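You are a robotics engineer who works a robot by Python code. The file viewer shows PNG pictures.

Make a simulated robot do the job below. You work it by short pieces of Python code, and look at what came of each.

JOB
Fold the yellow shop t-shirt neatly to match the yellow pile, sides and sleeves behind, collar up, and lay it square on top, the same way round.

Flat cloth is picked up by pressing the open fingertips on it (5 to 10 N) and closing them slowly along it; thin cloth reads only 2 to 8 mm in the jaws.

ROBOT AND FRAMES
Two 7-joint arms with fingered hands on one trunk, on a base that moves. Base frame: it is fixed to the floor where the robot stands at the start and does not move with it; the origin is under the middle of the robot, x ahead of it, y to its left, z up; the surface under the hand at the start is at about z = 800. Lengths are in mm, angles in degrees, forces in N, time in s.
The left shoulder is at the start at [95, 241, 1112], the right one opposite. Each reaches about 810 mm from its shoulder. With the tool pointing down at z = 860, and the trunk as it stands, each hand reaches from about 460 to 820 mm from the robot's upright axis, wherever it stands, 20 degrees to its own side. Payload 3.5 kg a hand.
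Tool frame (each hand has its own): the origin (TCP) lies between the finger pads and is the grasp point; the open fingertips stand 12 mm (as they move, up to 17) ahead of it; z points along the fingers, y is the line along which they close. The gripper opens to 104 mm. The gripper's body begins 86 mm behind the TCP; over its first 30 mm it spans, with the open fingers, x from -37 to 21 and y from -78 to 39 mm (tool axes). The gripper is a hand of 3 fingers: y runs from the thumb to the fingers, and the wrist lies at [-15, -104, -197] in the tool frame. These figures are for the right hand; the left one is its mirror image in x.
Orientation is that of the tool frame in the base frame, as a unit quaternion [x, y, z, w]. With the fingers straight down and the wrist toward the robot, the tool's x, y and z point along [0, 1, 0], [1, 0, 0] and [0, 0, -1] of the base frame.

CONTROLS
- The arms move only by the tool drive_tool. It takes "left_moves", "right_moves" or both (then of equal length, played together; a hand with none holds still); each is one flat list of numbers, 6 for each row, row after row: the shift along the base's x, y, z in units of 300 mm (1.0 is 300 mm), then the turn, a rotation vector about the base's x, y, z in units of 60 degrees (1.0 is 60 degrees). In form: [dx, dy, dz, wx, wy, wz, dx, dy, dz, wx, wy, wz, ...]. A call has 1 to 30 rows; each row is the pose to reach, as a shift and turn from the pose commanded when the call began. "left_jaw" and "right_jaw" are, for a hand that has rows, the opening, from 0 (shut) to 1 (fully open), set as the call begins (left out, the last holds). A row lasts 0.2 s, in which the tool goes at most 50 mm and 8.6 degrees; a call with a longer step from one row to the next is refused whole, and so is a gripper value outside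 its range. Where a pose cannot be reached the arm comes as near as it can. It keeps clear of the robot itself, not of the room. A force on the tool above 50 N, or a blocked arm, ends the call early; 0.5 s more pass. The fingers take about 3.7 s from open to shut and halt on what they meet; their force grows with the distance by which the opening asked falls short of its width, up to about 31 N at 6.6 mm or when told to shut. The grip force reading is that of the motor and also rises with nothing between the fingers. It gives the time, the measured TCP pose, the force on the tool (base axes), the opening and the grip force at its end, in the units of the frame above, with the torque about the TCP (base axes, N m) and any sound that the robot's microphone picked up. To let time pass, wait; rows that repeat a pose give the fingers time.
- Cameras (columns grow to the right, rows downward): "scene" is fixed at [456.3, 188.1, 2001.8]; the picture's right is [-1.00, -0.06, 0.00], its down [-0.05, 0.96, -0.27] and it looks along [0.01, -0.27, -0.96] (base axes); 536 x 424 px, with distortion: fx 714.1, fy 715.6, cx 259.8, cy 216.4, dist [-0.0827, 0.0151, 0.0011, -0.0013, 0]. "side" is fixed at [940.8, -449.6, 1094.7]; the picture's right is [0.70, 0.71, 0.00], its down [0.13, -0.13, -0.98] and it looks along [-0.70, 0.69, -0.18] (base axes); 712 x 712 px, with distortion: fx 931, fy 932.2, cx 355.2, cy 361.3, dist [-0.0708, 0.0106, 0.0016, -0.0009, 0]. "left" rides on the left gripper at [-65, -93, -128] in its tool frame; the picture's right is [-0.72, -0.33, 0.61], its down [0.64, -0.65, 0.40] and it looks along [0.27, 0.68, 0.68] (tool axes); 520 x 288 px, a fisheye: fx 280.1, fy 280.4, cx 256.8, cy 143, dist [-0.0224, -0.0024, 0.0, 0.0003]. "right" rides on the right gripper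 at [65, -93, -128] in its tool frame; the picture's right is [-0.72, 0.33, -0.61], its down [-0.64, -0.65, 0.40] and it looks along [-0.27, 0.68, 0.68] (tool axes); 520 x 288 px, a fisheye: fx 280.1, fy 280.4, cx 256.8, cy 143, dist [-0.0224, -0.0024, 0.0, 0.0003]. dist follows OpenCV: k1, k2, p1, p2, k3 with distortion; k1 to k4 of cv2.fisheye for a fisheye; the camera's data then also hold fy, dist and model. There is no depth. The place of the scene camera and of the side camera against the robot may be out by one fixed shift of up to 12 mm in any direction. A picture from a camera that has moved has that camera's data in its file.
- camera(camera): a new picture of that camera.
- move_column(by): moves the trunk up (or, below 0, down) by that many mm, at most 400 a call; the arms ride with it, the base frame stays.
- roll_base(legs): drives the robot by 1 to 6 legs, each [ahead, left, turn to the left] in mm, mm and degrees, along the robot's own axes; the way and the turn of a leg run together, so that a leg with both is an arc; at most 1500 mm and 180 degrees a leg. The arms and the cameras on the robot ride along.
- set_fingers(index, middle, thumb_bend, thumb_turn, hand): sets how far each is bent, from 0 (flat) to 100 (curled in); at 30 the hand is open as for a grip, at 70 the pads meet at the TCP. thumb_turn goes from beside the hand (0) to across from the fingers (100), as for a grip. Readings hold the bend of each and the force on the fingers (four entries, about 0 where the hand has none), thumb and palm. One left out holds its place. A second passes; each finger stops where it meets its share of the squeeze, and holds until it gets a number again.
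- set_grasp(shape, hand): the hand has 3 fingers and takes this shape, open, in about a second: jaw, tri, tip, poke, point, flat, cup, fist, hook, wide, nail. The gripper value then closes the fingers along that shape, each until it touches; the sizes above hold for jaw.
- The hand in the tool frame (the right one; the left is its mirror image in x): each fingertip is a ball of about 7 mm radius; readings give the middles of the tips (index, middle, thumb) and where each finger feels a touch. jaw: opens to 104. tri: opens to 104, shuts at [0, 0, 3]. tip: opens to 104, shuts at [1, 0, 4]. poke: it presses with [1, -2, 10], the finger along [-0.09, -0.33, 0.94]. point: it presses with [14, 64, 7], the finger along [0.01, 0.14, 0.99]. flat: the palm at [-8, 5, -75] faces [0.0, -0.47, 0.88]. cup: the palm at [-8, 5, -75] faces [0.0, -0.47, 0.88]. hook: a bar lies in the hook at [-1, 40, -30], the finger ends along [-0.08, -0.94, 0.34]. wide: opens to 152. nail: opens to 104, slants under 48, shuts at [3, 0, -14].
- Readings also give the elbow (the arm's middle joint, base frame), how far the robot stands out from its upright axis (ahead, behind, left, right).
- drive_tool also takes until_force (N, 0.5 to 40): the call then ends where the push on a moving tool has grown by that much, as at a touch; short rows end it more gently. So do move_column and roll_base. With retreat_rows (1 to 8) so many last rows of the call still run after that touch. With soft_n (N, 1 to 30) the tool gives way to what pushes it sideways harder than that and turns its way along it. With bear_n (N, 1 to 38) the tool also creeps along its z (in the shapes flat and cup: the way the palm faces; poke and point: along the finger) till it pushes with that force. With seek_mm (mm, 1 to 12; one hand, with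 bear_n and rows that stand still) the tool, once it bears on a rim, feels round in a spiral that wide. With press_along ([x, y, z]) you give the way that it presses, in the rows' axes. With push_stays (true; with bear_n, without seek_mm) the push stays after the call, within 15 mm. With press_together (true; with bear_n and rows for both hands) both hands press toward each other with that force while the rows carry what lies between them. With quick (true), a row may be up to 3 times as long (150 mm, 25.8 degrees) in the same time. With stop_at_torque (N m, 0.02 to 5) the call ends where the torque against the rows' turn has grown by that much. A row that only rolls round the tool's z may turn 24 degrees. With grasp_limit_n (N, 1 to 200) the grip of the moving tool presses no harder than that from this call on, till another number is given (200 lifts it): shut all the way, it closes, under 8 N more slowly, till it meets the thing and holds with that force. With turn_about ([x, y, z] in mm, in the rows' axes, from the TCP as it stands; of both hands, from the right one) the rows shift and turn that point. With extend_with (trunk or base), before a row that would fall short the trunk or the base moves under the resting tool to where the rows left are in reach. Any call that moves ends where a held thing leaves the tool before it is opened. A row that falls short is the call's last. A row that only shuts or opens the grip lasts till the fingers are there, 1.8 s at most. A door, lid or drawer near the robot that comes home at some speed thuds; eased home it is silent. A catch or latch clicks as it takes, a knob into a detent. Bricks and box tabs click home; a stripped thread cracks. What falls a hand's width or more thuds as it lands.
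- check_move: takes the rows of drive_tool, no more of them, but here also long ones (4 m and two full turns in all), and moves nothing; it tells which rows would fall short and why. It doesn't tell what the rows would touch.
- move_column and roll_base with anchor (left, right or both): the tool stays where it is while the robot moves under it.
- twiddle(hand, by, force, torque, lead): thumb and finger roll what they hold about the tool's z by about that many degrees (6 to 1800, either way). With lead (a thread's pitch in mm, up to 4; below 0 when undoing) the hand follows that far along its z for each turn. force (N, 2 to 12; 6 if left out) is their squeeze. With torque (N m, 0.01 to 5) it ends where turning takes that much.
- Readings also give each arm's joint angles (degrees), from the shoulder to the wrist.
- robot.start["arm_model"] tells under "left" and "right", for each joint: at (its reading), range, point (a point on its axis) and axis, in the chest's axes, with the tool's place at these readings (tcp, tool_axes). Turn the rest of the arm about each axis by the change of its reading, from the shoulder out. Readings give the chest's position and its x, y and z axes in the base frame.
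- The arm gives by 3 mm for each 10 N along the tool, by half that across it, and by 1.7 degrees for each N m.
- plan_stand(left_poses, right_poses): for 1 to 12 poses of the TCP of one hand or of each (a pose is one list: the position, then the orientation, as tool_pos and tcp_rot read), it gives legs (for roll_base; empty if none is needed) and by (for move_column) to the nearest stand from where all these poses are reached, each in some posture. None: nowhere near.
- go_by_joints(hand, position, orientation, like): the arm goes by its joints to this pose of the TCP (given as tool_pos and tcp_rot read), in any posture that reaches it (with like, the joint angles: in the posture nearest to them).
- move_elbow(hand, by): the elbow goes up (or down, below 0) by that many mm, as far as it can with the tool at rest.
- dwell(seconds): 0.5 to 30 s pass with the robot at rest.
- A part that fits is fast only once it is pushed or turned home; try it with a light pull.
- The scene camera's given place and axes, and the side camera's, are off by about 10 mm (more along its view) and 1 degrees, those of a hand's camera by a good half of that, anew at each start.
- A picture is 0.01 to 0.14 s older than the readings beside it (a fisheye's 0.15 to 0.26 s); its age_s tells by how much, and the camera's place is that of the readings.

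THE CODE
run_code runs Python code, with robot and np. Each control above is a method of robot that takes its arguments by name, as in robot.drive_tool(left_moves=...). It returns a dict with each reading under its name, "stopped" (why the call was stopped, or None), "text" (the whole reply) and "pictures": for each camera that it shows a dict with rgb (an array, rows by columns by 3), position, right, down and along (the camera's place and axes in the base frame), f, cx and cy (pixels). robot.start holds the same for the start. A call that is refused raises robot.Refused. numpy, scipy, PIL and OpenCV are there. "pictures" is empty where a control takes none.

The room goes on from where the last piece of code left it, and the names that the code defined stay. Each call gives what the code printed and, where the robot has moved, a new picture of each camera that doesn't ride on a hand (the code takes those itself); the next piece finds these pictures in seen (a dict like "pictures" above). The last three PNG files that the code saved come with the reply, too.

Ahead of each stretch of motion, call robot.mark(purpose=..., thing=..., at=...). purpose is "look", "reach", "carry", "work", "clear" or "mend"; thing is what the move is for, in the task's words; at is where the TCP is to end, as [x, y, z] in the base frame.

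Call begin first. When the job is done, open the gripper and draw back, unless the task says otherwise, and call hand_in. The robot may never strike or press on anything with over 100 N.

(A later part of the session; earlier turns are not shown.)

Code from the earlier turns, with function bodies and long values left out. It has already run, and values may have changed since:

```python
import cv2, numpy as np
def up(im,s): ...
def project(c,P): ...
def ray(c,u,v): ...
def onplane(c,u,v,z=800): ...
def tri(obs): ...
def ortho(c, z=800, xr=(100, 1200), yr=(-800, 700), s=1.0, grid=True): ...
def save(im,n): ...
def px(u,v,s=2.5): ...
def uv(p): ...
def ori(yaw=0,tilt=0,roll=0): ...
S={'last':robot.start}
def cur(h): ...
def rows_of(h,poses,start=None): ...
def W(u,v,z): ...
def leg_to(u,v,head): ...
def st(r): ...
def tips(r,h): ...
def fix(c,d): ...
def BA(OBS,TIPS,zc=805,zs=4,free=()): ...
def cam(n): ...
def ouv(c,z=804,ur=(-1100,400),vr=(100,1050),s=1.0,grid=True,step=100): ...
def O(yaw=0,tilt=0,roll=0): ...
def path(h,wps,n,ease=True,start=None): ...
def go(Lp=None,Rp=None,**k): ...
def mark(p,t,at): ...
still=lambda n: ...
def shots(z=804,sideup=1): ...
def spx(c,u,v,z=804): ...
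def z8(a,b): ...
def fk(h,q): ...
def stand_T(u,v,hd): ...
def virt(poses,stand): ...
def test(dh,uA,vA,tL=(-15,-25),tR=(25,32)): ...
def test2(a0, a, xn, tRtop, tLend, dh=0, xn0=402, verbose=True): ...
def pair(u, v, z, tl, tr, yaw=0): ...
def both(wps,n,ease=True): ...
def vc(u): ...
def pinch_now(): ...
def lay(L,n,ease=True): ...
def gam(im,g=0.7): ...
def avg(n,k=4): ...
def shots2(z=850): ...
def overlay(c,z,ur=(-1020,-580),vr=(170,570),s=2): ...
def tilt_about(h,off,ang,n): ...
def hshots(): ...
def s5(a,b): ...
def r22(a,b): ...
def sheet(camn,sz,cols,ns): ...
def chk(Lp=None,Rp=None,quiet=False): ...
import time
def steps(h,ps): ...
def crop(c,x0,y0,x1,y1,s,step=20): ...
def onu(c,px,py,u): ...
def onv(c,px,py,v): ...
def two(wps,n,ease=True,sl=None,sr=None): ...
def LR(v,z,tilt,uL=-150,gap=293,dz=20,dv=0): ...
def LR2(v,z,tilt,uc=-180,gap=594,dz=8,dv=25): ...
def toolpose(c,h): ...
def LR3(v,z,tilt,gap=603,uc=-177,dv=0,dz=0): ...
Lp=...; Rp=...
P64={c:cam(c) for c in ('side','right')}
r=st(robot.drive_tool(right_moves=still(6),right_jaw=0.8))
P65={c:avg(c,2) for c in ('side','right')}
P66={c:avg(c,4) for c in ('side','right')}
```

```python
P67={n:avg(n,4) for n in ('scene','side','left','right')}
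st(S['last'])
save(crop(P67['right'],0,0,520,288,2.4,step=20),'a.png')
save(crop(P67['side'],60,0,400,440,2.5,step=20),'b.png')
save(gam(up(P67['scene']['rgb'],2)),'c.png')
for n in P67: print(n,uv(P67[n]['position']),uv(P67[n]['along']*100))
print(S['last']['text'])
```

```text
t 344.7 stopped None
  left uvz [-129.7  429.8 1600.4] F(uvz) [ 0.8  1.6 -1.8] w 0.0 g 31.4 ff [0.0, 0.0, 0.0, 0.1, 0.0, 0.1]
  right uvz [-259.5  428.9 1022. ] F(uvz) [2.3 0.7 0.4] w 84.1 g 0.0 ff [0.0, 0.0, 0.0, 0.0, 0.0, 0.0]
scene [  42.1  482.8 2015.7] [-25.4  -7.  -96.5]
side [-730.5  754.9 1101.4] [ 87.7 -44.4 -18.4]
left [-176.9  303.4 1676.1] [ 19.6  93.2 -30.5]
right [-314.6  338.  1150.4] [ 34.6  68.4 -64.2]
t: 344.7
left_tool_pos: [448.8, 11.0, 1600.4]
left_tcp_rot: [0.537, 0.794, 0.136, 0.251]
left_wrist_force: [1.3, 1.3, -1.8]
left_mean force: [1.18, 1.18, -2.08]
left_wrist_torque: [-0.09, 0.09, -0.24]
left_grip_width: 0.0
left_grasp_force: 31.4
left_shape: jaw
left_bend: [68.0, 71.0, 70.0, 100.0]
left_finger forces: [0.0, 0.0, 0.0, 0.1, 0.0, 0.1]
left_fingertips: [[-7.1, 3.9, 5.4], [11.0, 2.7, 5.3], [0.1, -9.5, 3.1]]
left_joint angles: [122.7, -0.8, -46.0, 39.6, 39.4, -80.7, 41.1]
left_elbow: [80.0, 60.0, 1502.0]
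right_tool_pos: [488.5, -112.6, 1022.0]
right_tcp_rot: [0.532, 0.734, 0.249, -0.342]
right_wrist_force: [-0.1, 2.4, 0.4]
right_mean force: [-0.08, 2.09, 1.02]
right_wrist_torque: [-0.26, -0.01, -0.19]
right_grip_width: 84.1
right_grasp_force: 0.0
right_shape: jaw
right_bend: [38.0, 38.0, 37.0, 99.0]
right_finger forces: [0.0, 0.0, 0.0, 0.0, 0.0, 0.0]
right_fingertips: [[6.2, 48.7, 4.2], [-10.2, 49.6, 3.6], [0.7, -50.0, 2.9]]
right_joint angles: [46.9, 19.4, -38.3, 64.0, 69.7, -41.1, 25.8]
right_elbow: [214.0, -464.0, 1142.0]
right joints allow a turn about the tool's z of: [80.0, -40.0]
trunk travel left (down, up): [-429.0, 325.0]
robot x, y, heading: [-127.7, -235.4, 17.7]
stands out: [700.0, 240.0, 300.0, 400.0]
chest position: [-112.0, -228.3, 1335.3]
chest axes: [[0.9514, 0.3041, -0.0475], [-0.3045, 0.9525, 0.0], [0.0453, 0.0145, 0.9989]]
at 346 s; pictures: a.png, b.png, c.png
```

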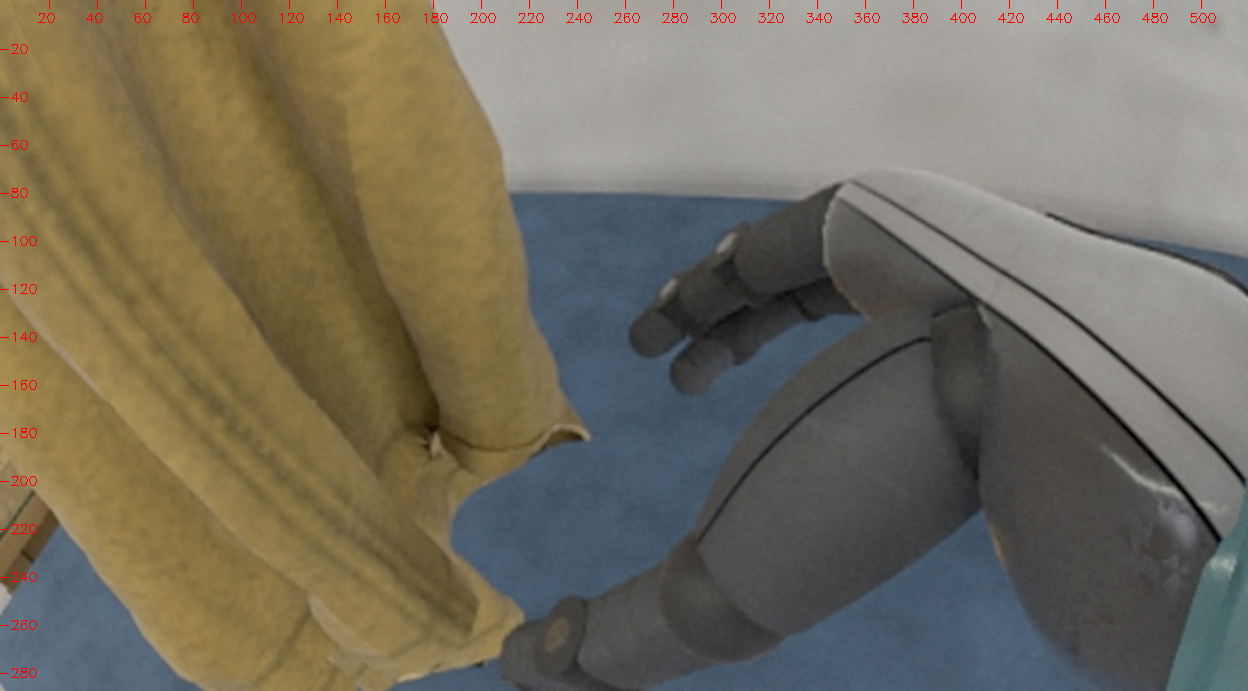

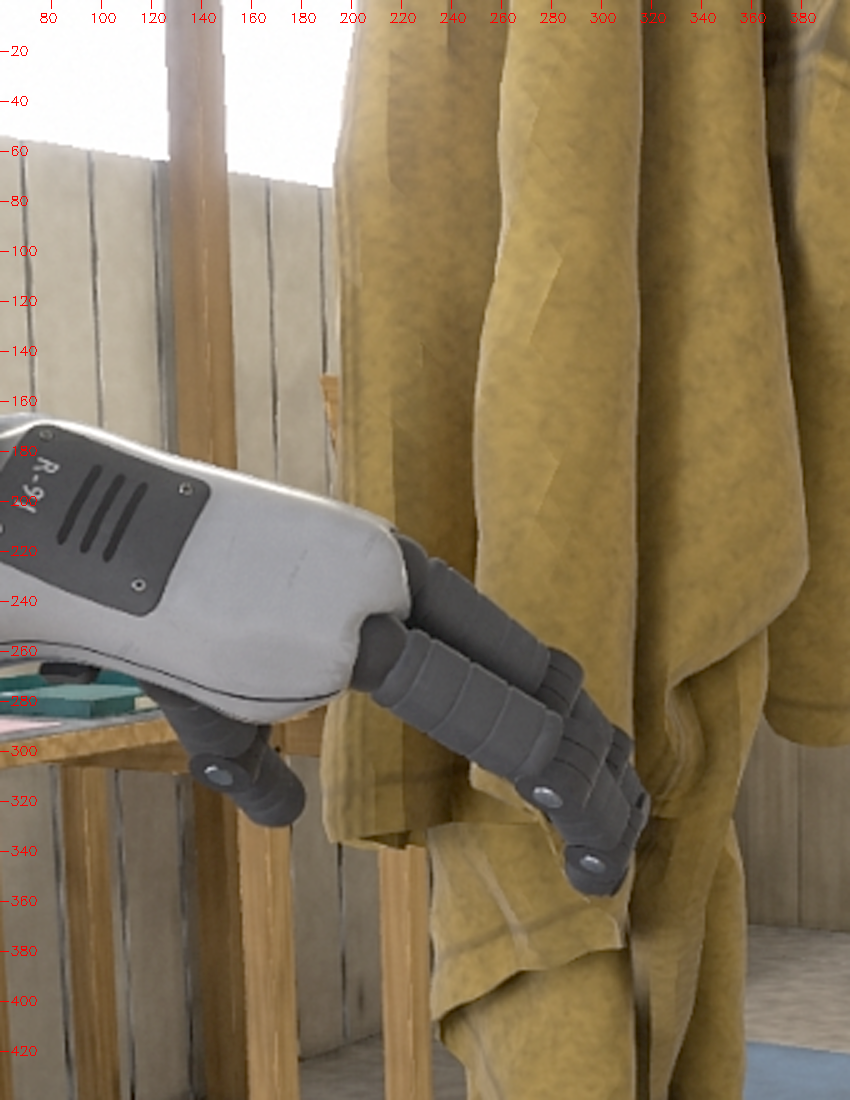

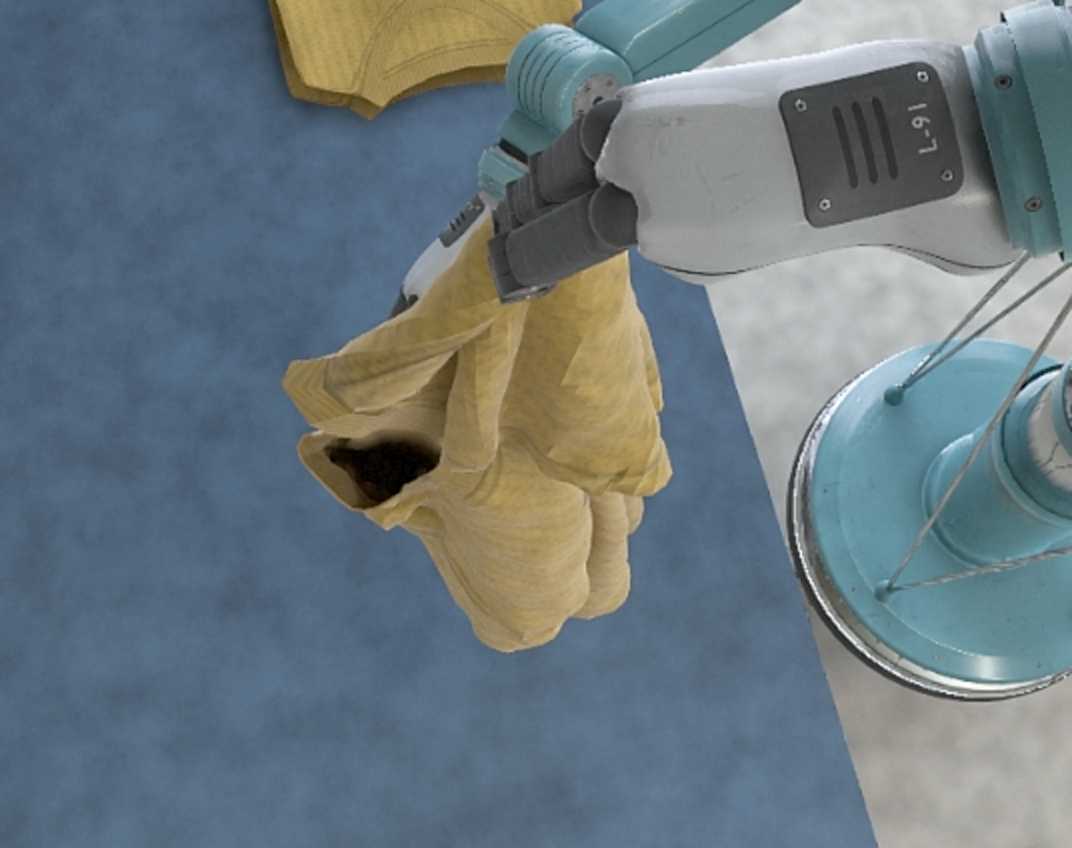

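```python
def cropE(c,x0,y0,x1,y1,s,step=10,lo=2,hi=98):
    im=c['rgb'][y0:y1,x0:x1].astype(float)
    g=im.mean(2);a,b=np.percentile(g,[lo,hi])
    im=np.clip((im-a*0.8)/(b-a*0.8)*230,0,255).astype(np.uint8)
    im=up(im,s).copy()
    for x in range((x0//step+1)*step,x1,step):
        q=int((x-x0+.5)*s);cv2.line(im,(q,0),(q,8),(255,0,0),1);cv2.putText(im,str(x),(q-12,22),0,0.45,(255,0,0),1)
    for y in range((y0//step+1)*step,y1,step):
        q=int((y-y0+.5)*s);cv2.line(im,(0,q),(8,q),(255,0,0),1);cv2.putText(im,str(y),(10,q+4),0,0.45,(255,0,0),1)
    return im
R=avg('right',10);Sd=avg('side',10)
save(cropE(R,100,160,260,288,7),'a.png')
save(cropE(Sd,160,240,280,370,8),'b.png')
for o in [[(R,190,268),(Sd,197,312)],[(R,200,275),(Sd,197,337)],[(R,217,256),(Sd,232,339)],[(R,245,183),(Sd,312,330)],[(R,196,256),(Sd,218,312)]]:
    p,e=tri(o);print(uv(p),e)
r=S['last'];p,q=cur('right')
for t in r['right_fingertips']:
    P=p+q.apply(t);print(uv(P),[np.round(x,1) for x in project(R,P)],[np.round(x,1) for x in project(Sd,P)])
```

```text
[-235.2  380.7 1017.4] [5.9, 5.9]
[-235.9  381.9 1001.7] [4.5, 4.5]
[-234.8  403.4  998.4] [10.1, 10.1]
[-233.1  463.1 1005.4] [11.5, 11.5]
[-231.7  392.1 1015.7] [9.0, 9.0]
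[-252.4  477.6 1024.1] [np.float64(267.0), np.float64(139.1)] [np.float64(303.0), np.float64(318.3)]
[-263.4  478.5 1012. ] [np.float64(283.9), np.float64(152.5)] [np.float64(295.3), np.float64(341.3)]
[-256.8  378.9 1020.6] [np.float64(217.3), np.float64(270.1)] [np.float64(166.8), np.float64(315.8)]
at 346 s; pictures: a.png, b.png
```

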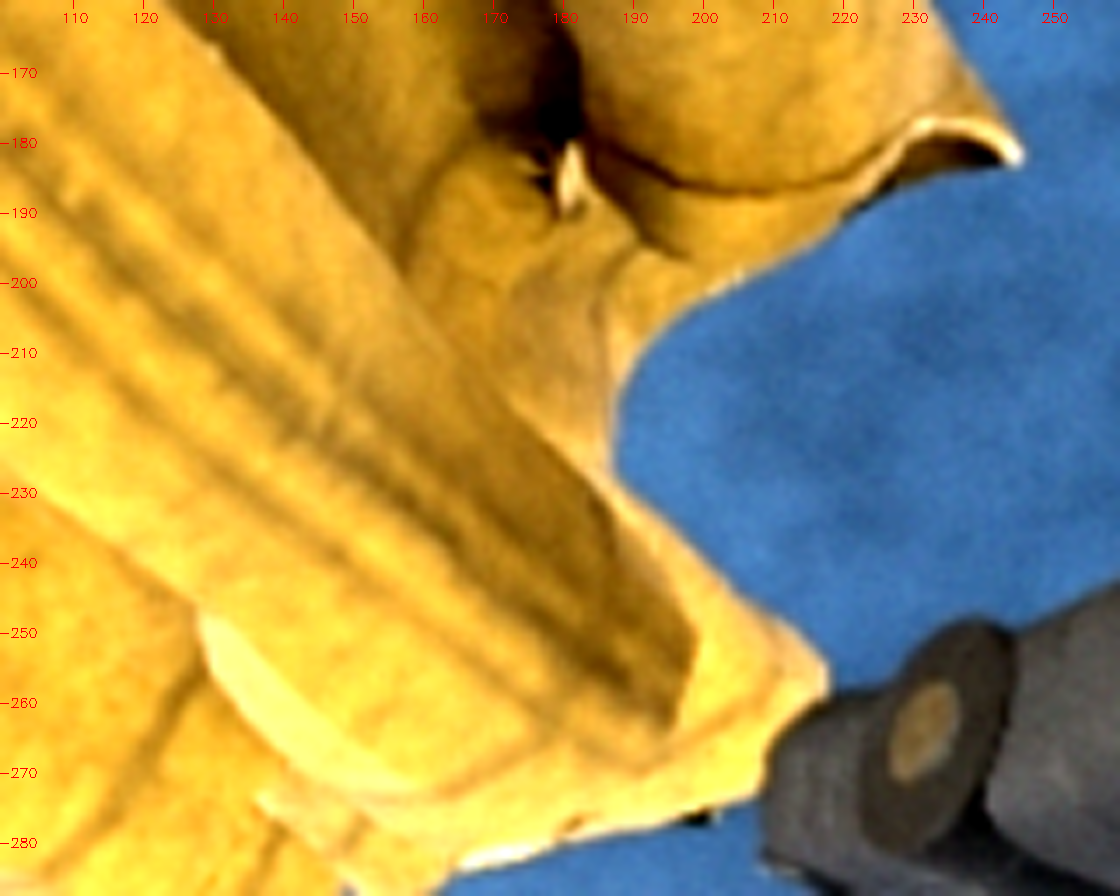

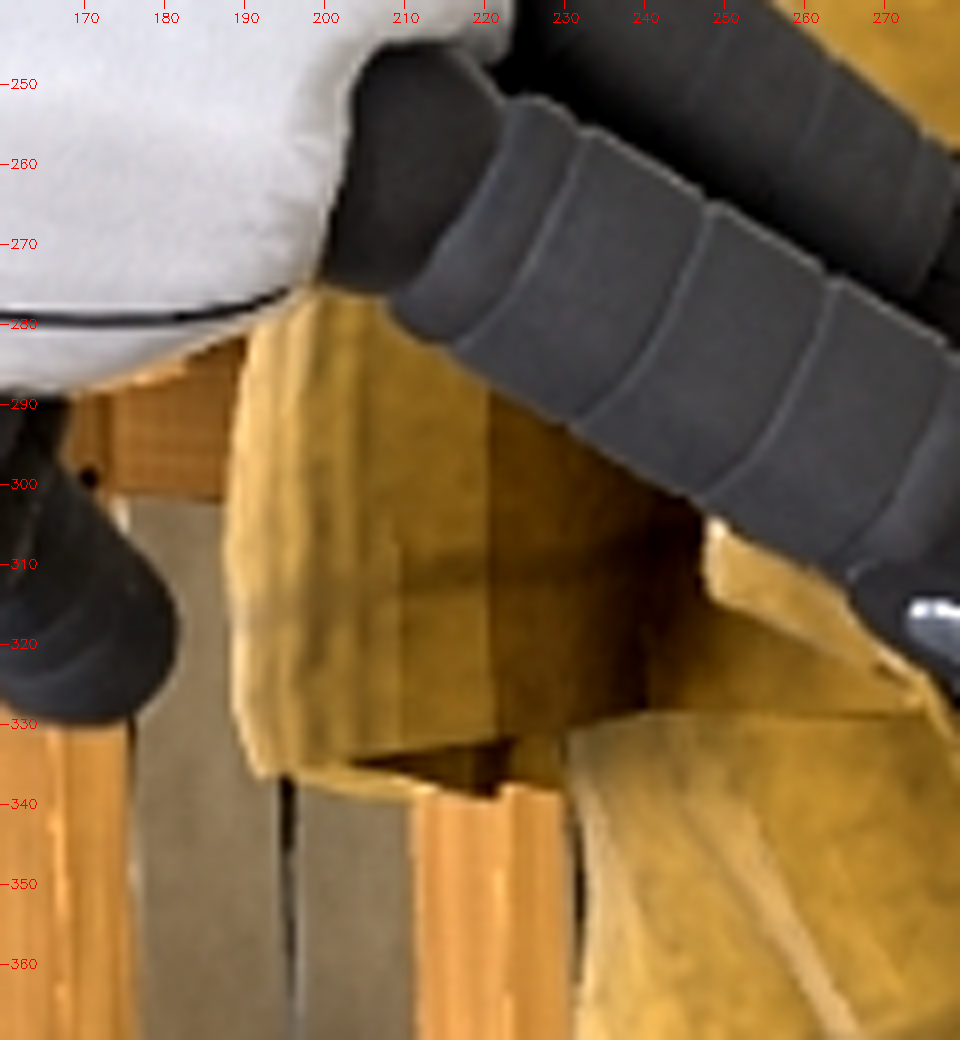

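```python
for o in [[(R,195,263),(Sd,199,335)],[(R,180,252),(Sd,199,312)],[(R,145,222),(Sd,200,262)],[(R,198,250),(Sd,221,332)],[(R,165,272),(Sd,192,336)],[(R,20,60),(Sd,200,80)],[(R,60,135),(Sd,200,170)]]:
    p,e=tri(o);print(uv(p),e)
# mark the side epipolar line of the seam end in the right camera
for px in [(199,335),(199,312),(221,332),(240,330),(248,314)]:
    d=ray(Sd,*px);print(px,[(int(k),uv(Sd['position']+d*k).round().tolist(),[int(x) for x in project(R,Sd['position']+d*k)]) for k in (610,625,640,655,670)])
```

```text
[-233.2  385.  1004.4] [1.4, 1.4]
[-229.9  383.5 1019.3] [1.2, 1.2]
[-224.1  381.1 1051.7] [1.6, 1.6]
[-228.5  396.4 1004.6] [4.5, 4.5]
[-218.4  370.9 1002.1] [1.3, 1.3]
[-215.4  377.6 1156.8] [15.0, 15.0]
[-213.8  376.  1111. ] [2.6, 2.6]
(199, 335) [(610, [-246.0, 396.0, 1008.0], [218, 248]), (625, [-234.0, 387.0, 1005.0], [196, 257]), (640, [-222.0, 378.0, 1003.0], [175, 265]), (655, [-210.0, 370.0, 1001.0], [155, 272]), (670, [-198.0, 361.0, 998.0], [137, 278])]
(199, 312) [(610, [-244.0, 395.0, 1022.0], [207, 236]), (625, [-232.0, 386.0, 1020.0], [184, 246]), (640, [-220.0, 378.0, 1018.0], [161, 254]), (655, [-208.0, 369.0, 1017.0], [141, 261]), (670, [-196.0, 360.0, 1015.0], [122, 267])]
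(221, 332) [(610, [-238.0, 407.0, 1009.0], [212, 228]), (625, [-226.0, 399.0, 1007.0], [191, 237]), (640, [-213.0, 390.0, 1005.0], [171, 244]), (655, [-201.0, 382.0, 1002.0], [152, 251]), (670, [-189.0, 373.0, 1000.0], [135, 257])]
(240, 330) [(610, [-231.0, 418.0, 1010.0], [209, 212]), (625, [-218.0, 409.0, 1008.0], [188, 220]), (640, [-206.0, 401.0, 1006.0], [169, 228]), (655, [-194.0, 393.0, 1004.0], [151, 234]), (670, [-181.0, 384.0, 1001.0], [134, 240])]
(248, 314) [(610, [-226.0, 421.0, 1020.0], [201, 197]), (625, [-214.0, 413.0, 1018.0], [180, 205]), (640, [-202.0, 405.0, 1016.0], [160, 212]), (655, [-189.0, 397.0, 1014.0], [142, 219]), (670, [-177.0, 388.0, 1012.0], [125, 225])]
at 346 s; pictures: none, as the robot has not moved
```

```python
st(S['last'])
for o in [[(R,178,165),(Sd,250,280)],[(R,150,90),(Sd,252,170)],[(R,222,130),(Sd,290,250)]]:
    p,e=tri(o);print(uv(p),e)
Rp=path('right',[(W(-268,408,1028),O(0,0,55)),(W(-256,386,1033),O(0,0,60))],6)
print(steps('right',Rp))
ok=chk(None,Rp+[(W(-216,386,1032),O(0,0,60))])
if ok:
    mark('mend','yellow t-shirt: far side seam at the hem',W(-216,386,1032))
    go(None,Rp,right_jaw=0.46)
    R=avg('right',6);Sd=avg('side',6)
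    save(crop(R,0,0,520,288,2.4,step=20),'a.png')
    save(crop(Sd,60,120,400,440,3,step=20),'b.png')
```

```text
t 344.7 stopped None
  left uvz [-129.7  429.8 1600.4] F(uvz) [ 0.8  1.6 -1.8] w 0.0 g 31.4 ff [0.0, 0.0, 0.0, 0.1, 0.0, 0.1]
  right uvz [-259.5  428.9 1022. ] F(uvz) [2.3 0.7 0.4] w 84.1 g 0.0 ff [0.0, 0.0, 0.0, 0.0, 0.0, 0.0]
[-219.7  421.3 1044.3] [3.0, 3.0]
[-224.  422. 1106.] [7.0, 7.0]
[-234.   453.9 1057.6] [6.7, 6.7]
(np.float64(9.3), np.float64(2.1))
   every row is in reach
t 347.3 stopped None
  left uvz [-129.6  429.7 1600.4] F(uvz) [ 0.8  1.6 -2. ] w 0.0 g 30.7 ff [0.1, 0.0, 0.0, 0.0, 0.0, 0.0]
  right uvz [-256.8  385.6 1032.4] F(uvz) [2.8 1.7 0.4] w 47.2 g 0.3 ff [0.0, 0.0, 0.0, 0.0, 0.0, 0.0]
at 347 s; pictures: scene, side, a.png, b.png
```

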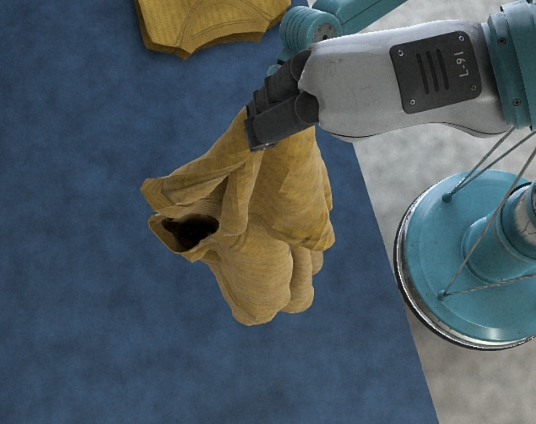

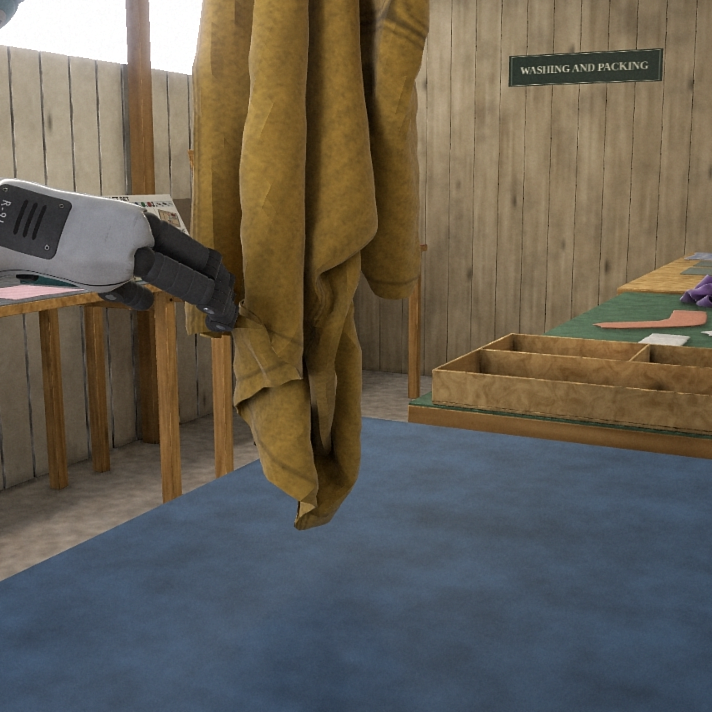

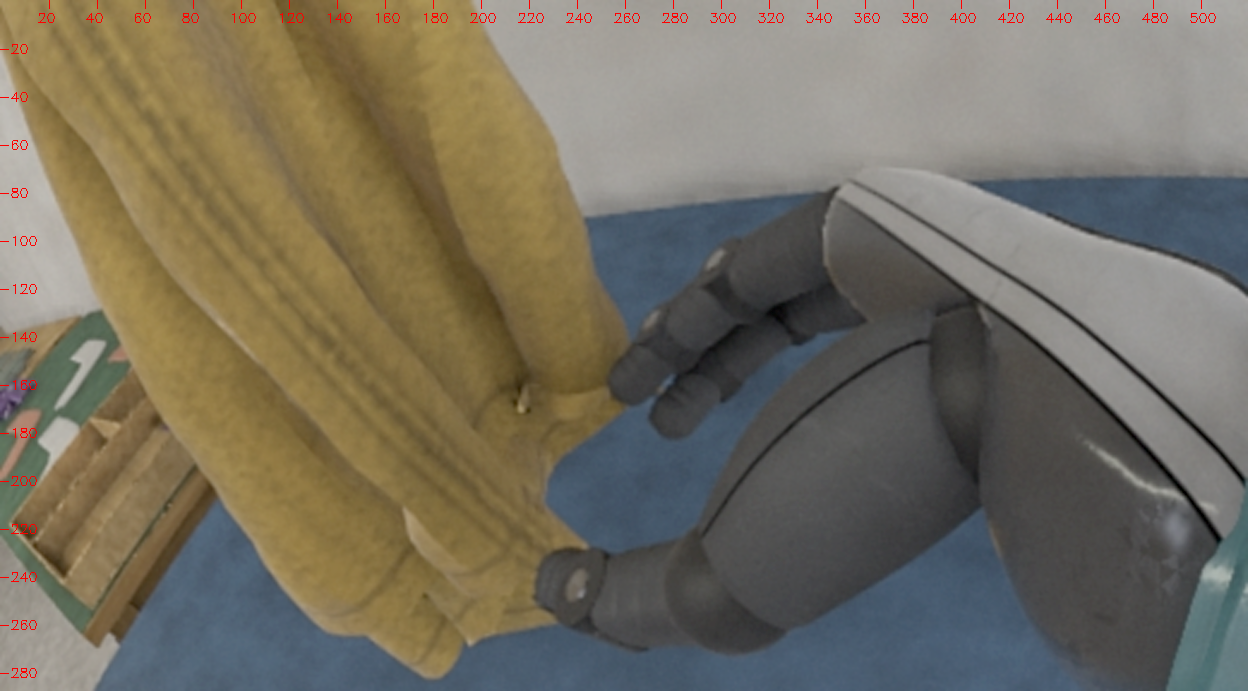

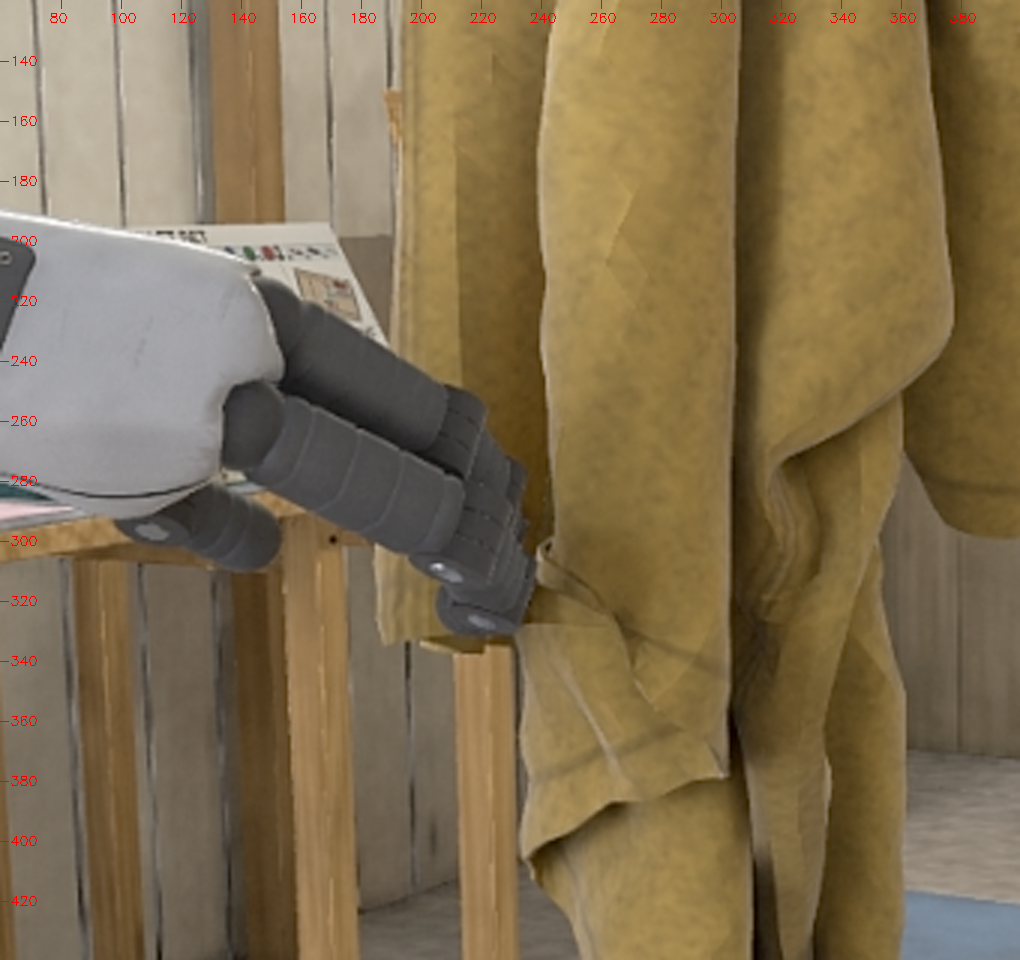

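```python
def line_tri(c1,pts1,c2,px2):
    # point on the ray of c2 whose picture in c1 lies on the polyline pts1
    d=ray(c2,*px2);ks=np.arange(450,900,0.5);P=c2['position']+ks[:,None]*d
    x,y=project(c1,P);best=(1e9,None)
    pts=np.array(pts1,float)
    for i in range(len(pts)-1):
        a,b=pts[i],pts[i+1];t=np.clip(((x-a[0])*(b-a)[0]+(y-a[1])*(b-a)[1])/((b-a)@(b-a)),0,1)
        e=np.hypot(x-a[0]-t*(b-a)[0],y-a[1]-t*(b-a)[1]);j=e.argmin()
        if e[j]<best[0]:best=(e[j],P[j])
    return uv(best[1]),round(best[0],1)
seam=[(25,0),(60,48),(105,105),(150,153),(205,205),(235,232)]
for px in [(196,160),(195,210),(192,320),(193,333)]: print('seam',px,line_tri(R,seam,Sd,px))
lsil=[(10,20),(60,105),(110,160),(168,212),(190,240)]
for px in [(192,160),(190,210),(185,305)]: print('left sil',px,line_tri(R,lsil,Sd,px))
nxt=[(180,40),(190,80),(212,130),(218,160)]
for px in [(239,170),(241,240),(244,290)]: print('next',px,line_tri(R,nxt,Sd,px))
r=S['last'];q=O(0,0,60);p=W(-214,383,1032)
im=up(gam(R['rgb']),2.4).copy();im2=up(gam(Sd['rgb'][200:400,100:320]),4).copy()
for t in r['right_fingertips']:
    P=p+q.apply(t);x,y=project(R,P);cv2.circle(im,(int((x+.5)*2.4),int((y+.5)*2.4)),int(7*280/np.linalg.norm(P-R['position'])*2.4),(255,0,0),1)
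    x,y=project(Sd,P);cv2.circle(im2,(int((x-100+.5)*4),int((y-200+.5)*4)),int(7*931/640*4),(255,0,0),1);print(uv(P))
save(im,'a.png');save(im2,'b.png')
```

```text
seam (196, 160) (array([-206.5,  369. , 1120.2]), np.float64(0.3))
seam (195, 210) (array([-213.1,  371.7, 1086.8]), np.float64(0.2))
seam (192, 320) (array([-228.1,  377.3, 1014.1]), np.float64(0.3))
seam (193, 333) (array([-229.3,  378.7, 1005.5]), np.float64(0.3))
left sil (192, 160) (array([-192.5,  355.2, 1120.8]), np.float64(0.0))
left sil (190, 210) (array([-199.1,  357.1, 1086.4]), np.float64(0.2))
left sil (185, 305) (array([-210.7,  358.7, 1021.2]), np.float64(0.2))
next (239, 170) (array([-228. ,  418.1, 1112.5]), np.float64(0.1))
next (241, 240) (array([-224.4,  415.9, 1068. ]), np.float64(0.1))
next (244, 290) (array([-218.1,  413.1, 1034.8]), np.float64(0.6))
[-207.8  412.4 1034.4]
[-215.2  413.4 1020.8]
[-211.9  351.3 1030.8]
at 347 s; pictures: a.png, b.png
```

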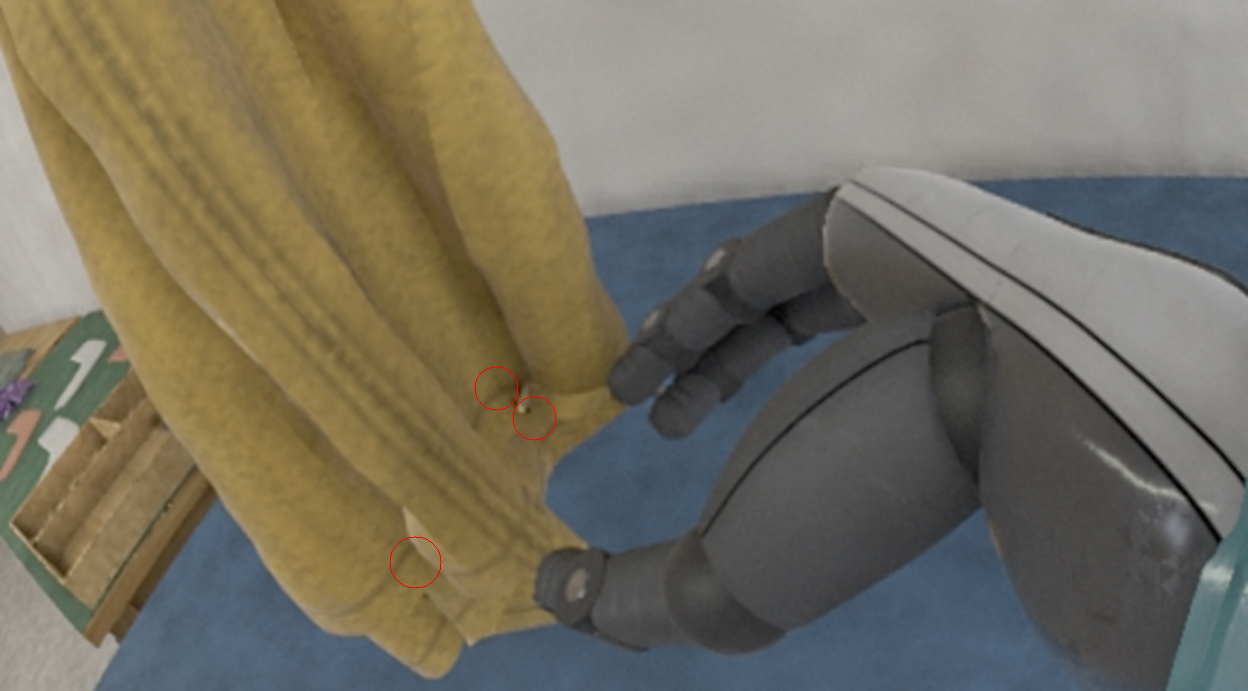

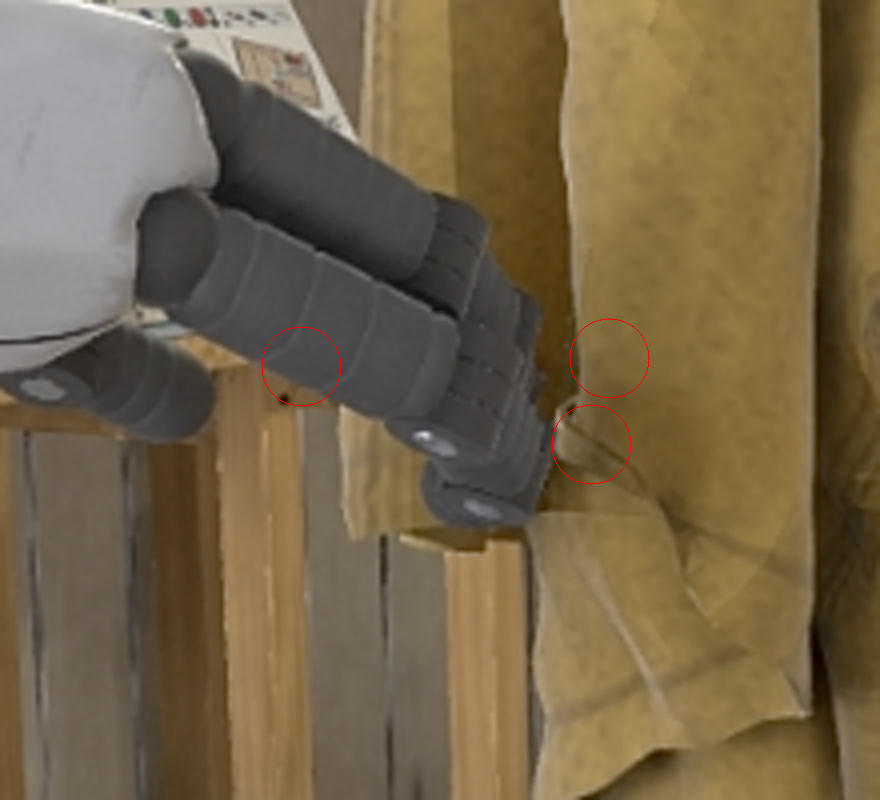

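```python
Rp=path('right',[(W(-238,377,1033),O(0,0,60)),(W(-210,377,1033),O(0,0,60))],6)
print(steps('right',Rp))
mark('mend','yellow t-shirt: far side seam at the hem',W(-210,377,1033))
go(None,Rp)
R=avg('right',6);Sd=avg('side',6)
save(crop(R,60,40,400,288,3.5,step=20),'a.png')
save(crop(Sd,100,160,360,400,4,step=20),'b.png')
```

```text
(np.float64(9.7), np.float64(0.1))
t 349.0 stopped None
  left uvz [-129.5  429.8 1600.3] F(uvz) [ 0.6  1.6 -1.7] w 0.0 g 31.0 ff [0.0, 0.0, 0.1, 0.0, 0.1, 0.0]
  right uvz [-209.5  377.8 1032.6] F(uvz) [2.5 1.  0.3] w 47.6 g 0.1 ff [0.0, 0.0, 0.0, 0.1, 0.0, 0.0]
at 351 s; pictures: scene, side, a.png, b.png
```

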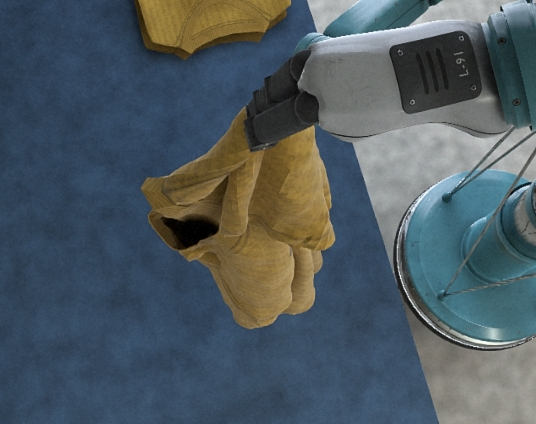

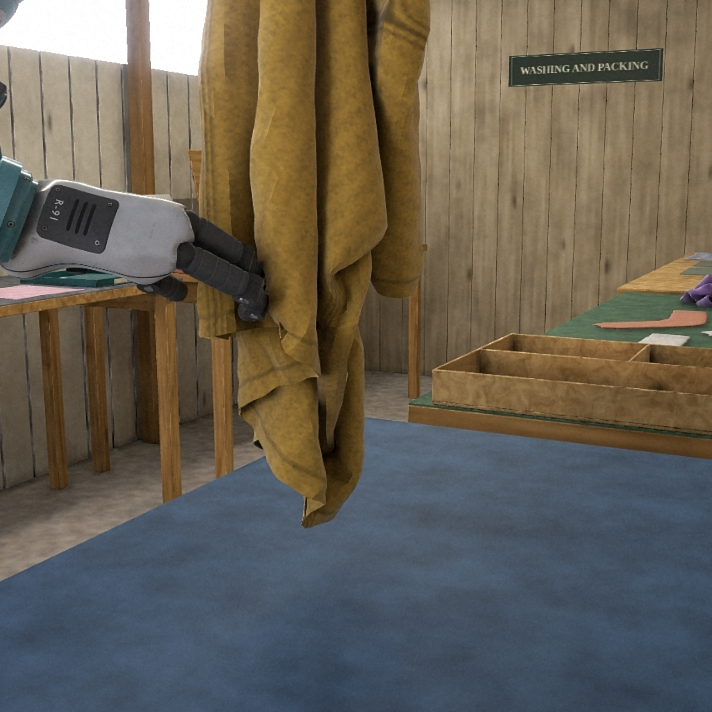

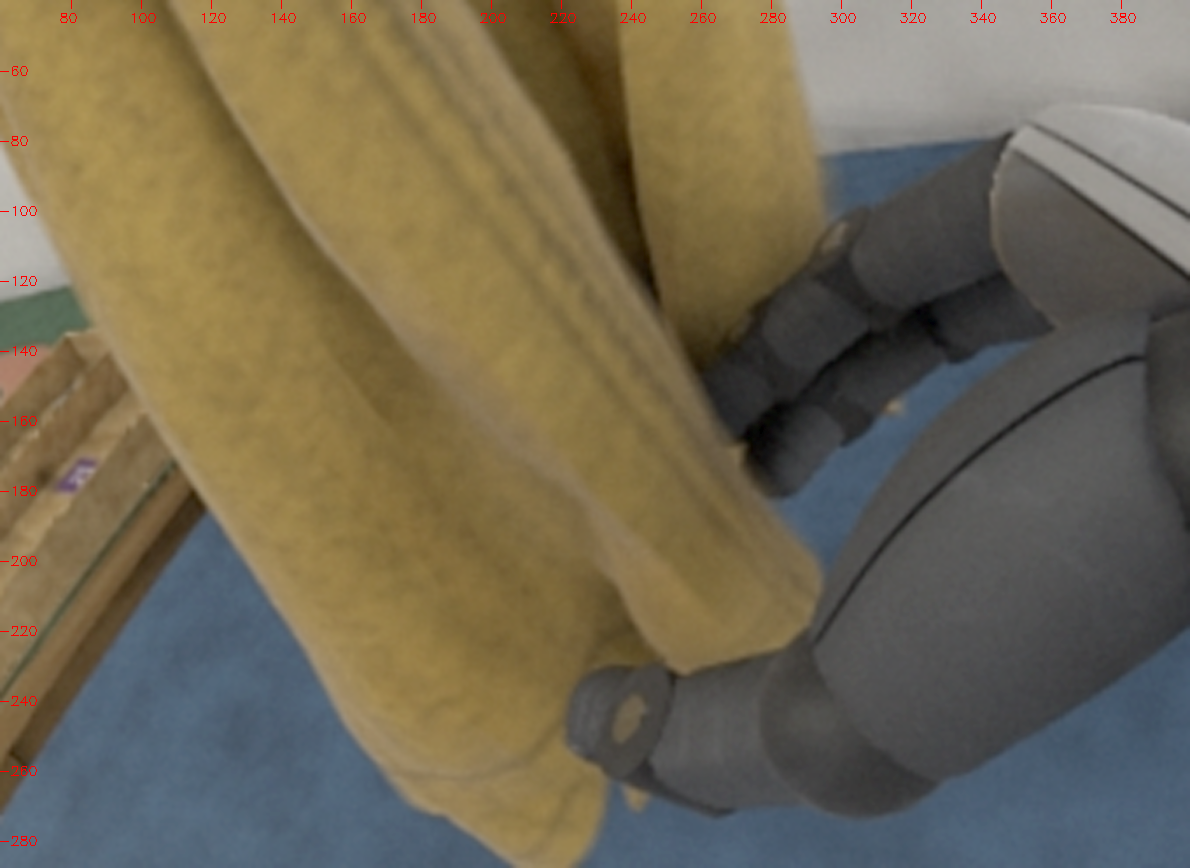

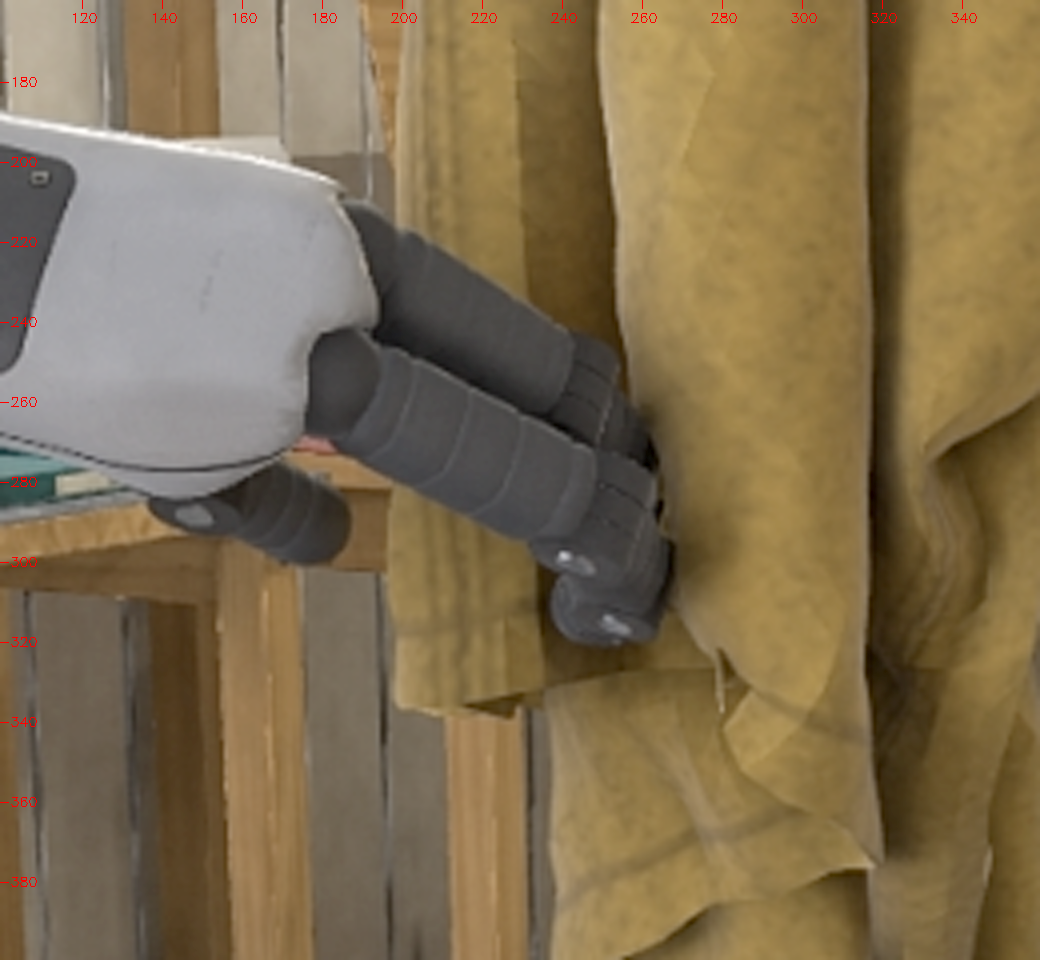

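```python
Rp=path('right',[(W(-209,379,1033),O(0,0,60))],9)
go(None,Rp,right_jaw=0)
R=avg('right',6);Sd=avg('side',6)
save(crop(R,60,40,400,288,3.5,step=20),'a.png')
save(crop(Sd,100,160,360,400,4,step=20),'b.png')
print(S['last']['right_fingertips'])
```

```text
t 354.7 stopped None
  left uvz [-129.7  429.8 1600.4] F(uvz) [ 0.6  1.4 -1.7] w 0.0 g 31.4 ff [0.0, 0.0, 0.1, 0.0, 0.0, 0.0]
  right uvz [-208.8  378.4 1033.3] F(uvz) [2.6 1.1 0.9] w 0.0 g 31.4 ff [0.0, 0.0, 0.0, 0.0, 0.1, 0.0]
[[7.4, 2.2, 4.6], [-10.7, -0.5, 3.8], [1.7, -8.4, 3.4]]
at 355 s; pictures: scene, side, a.png, b.png
```

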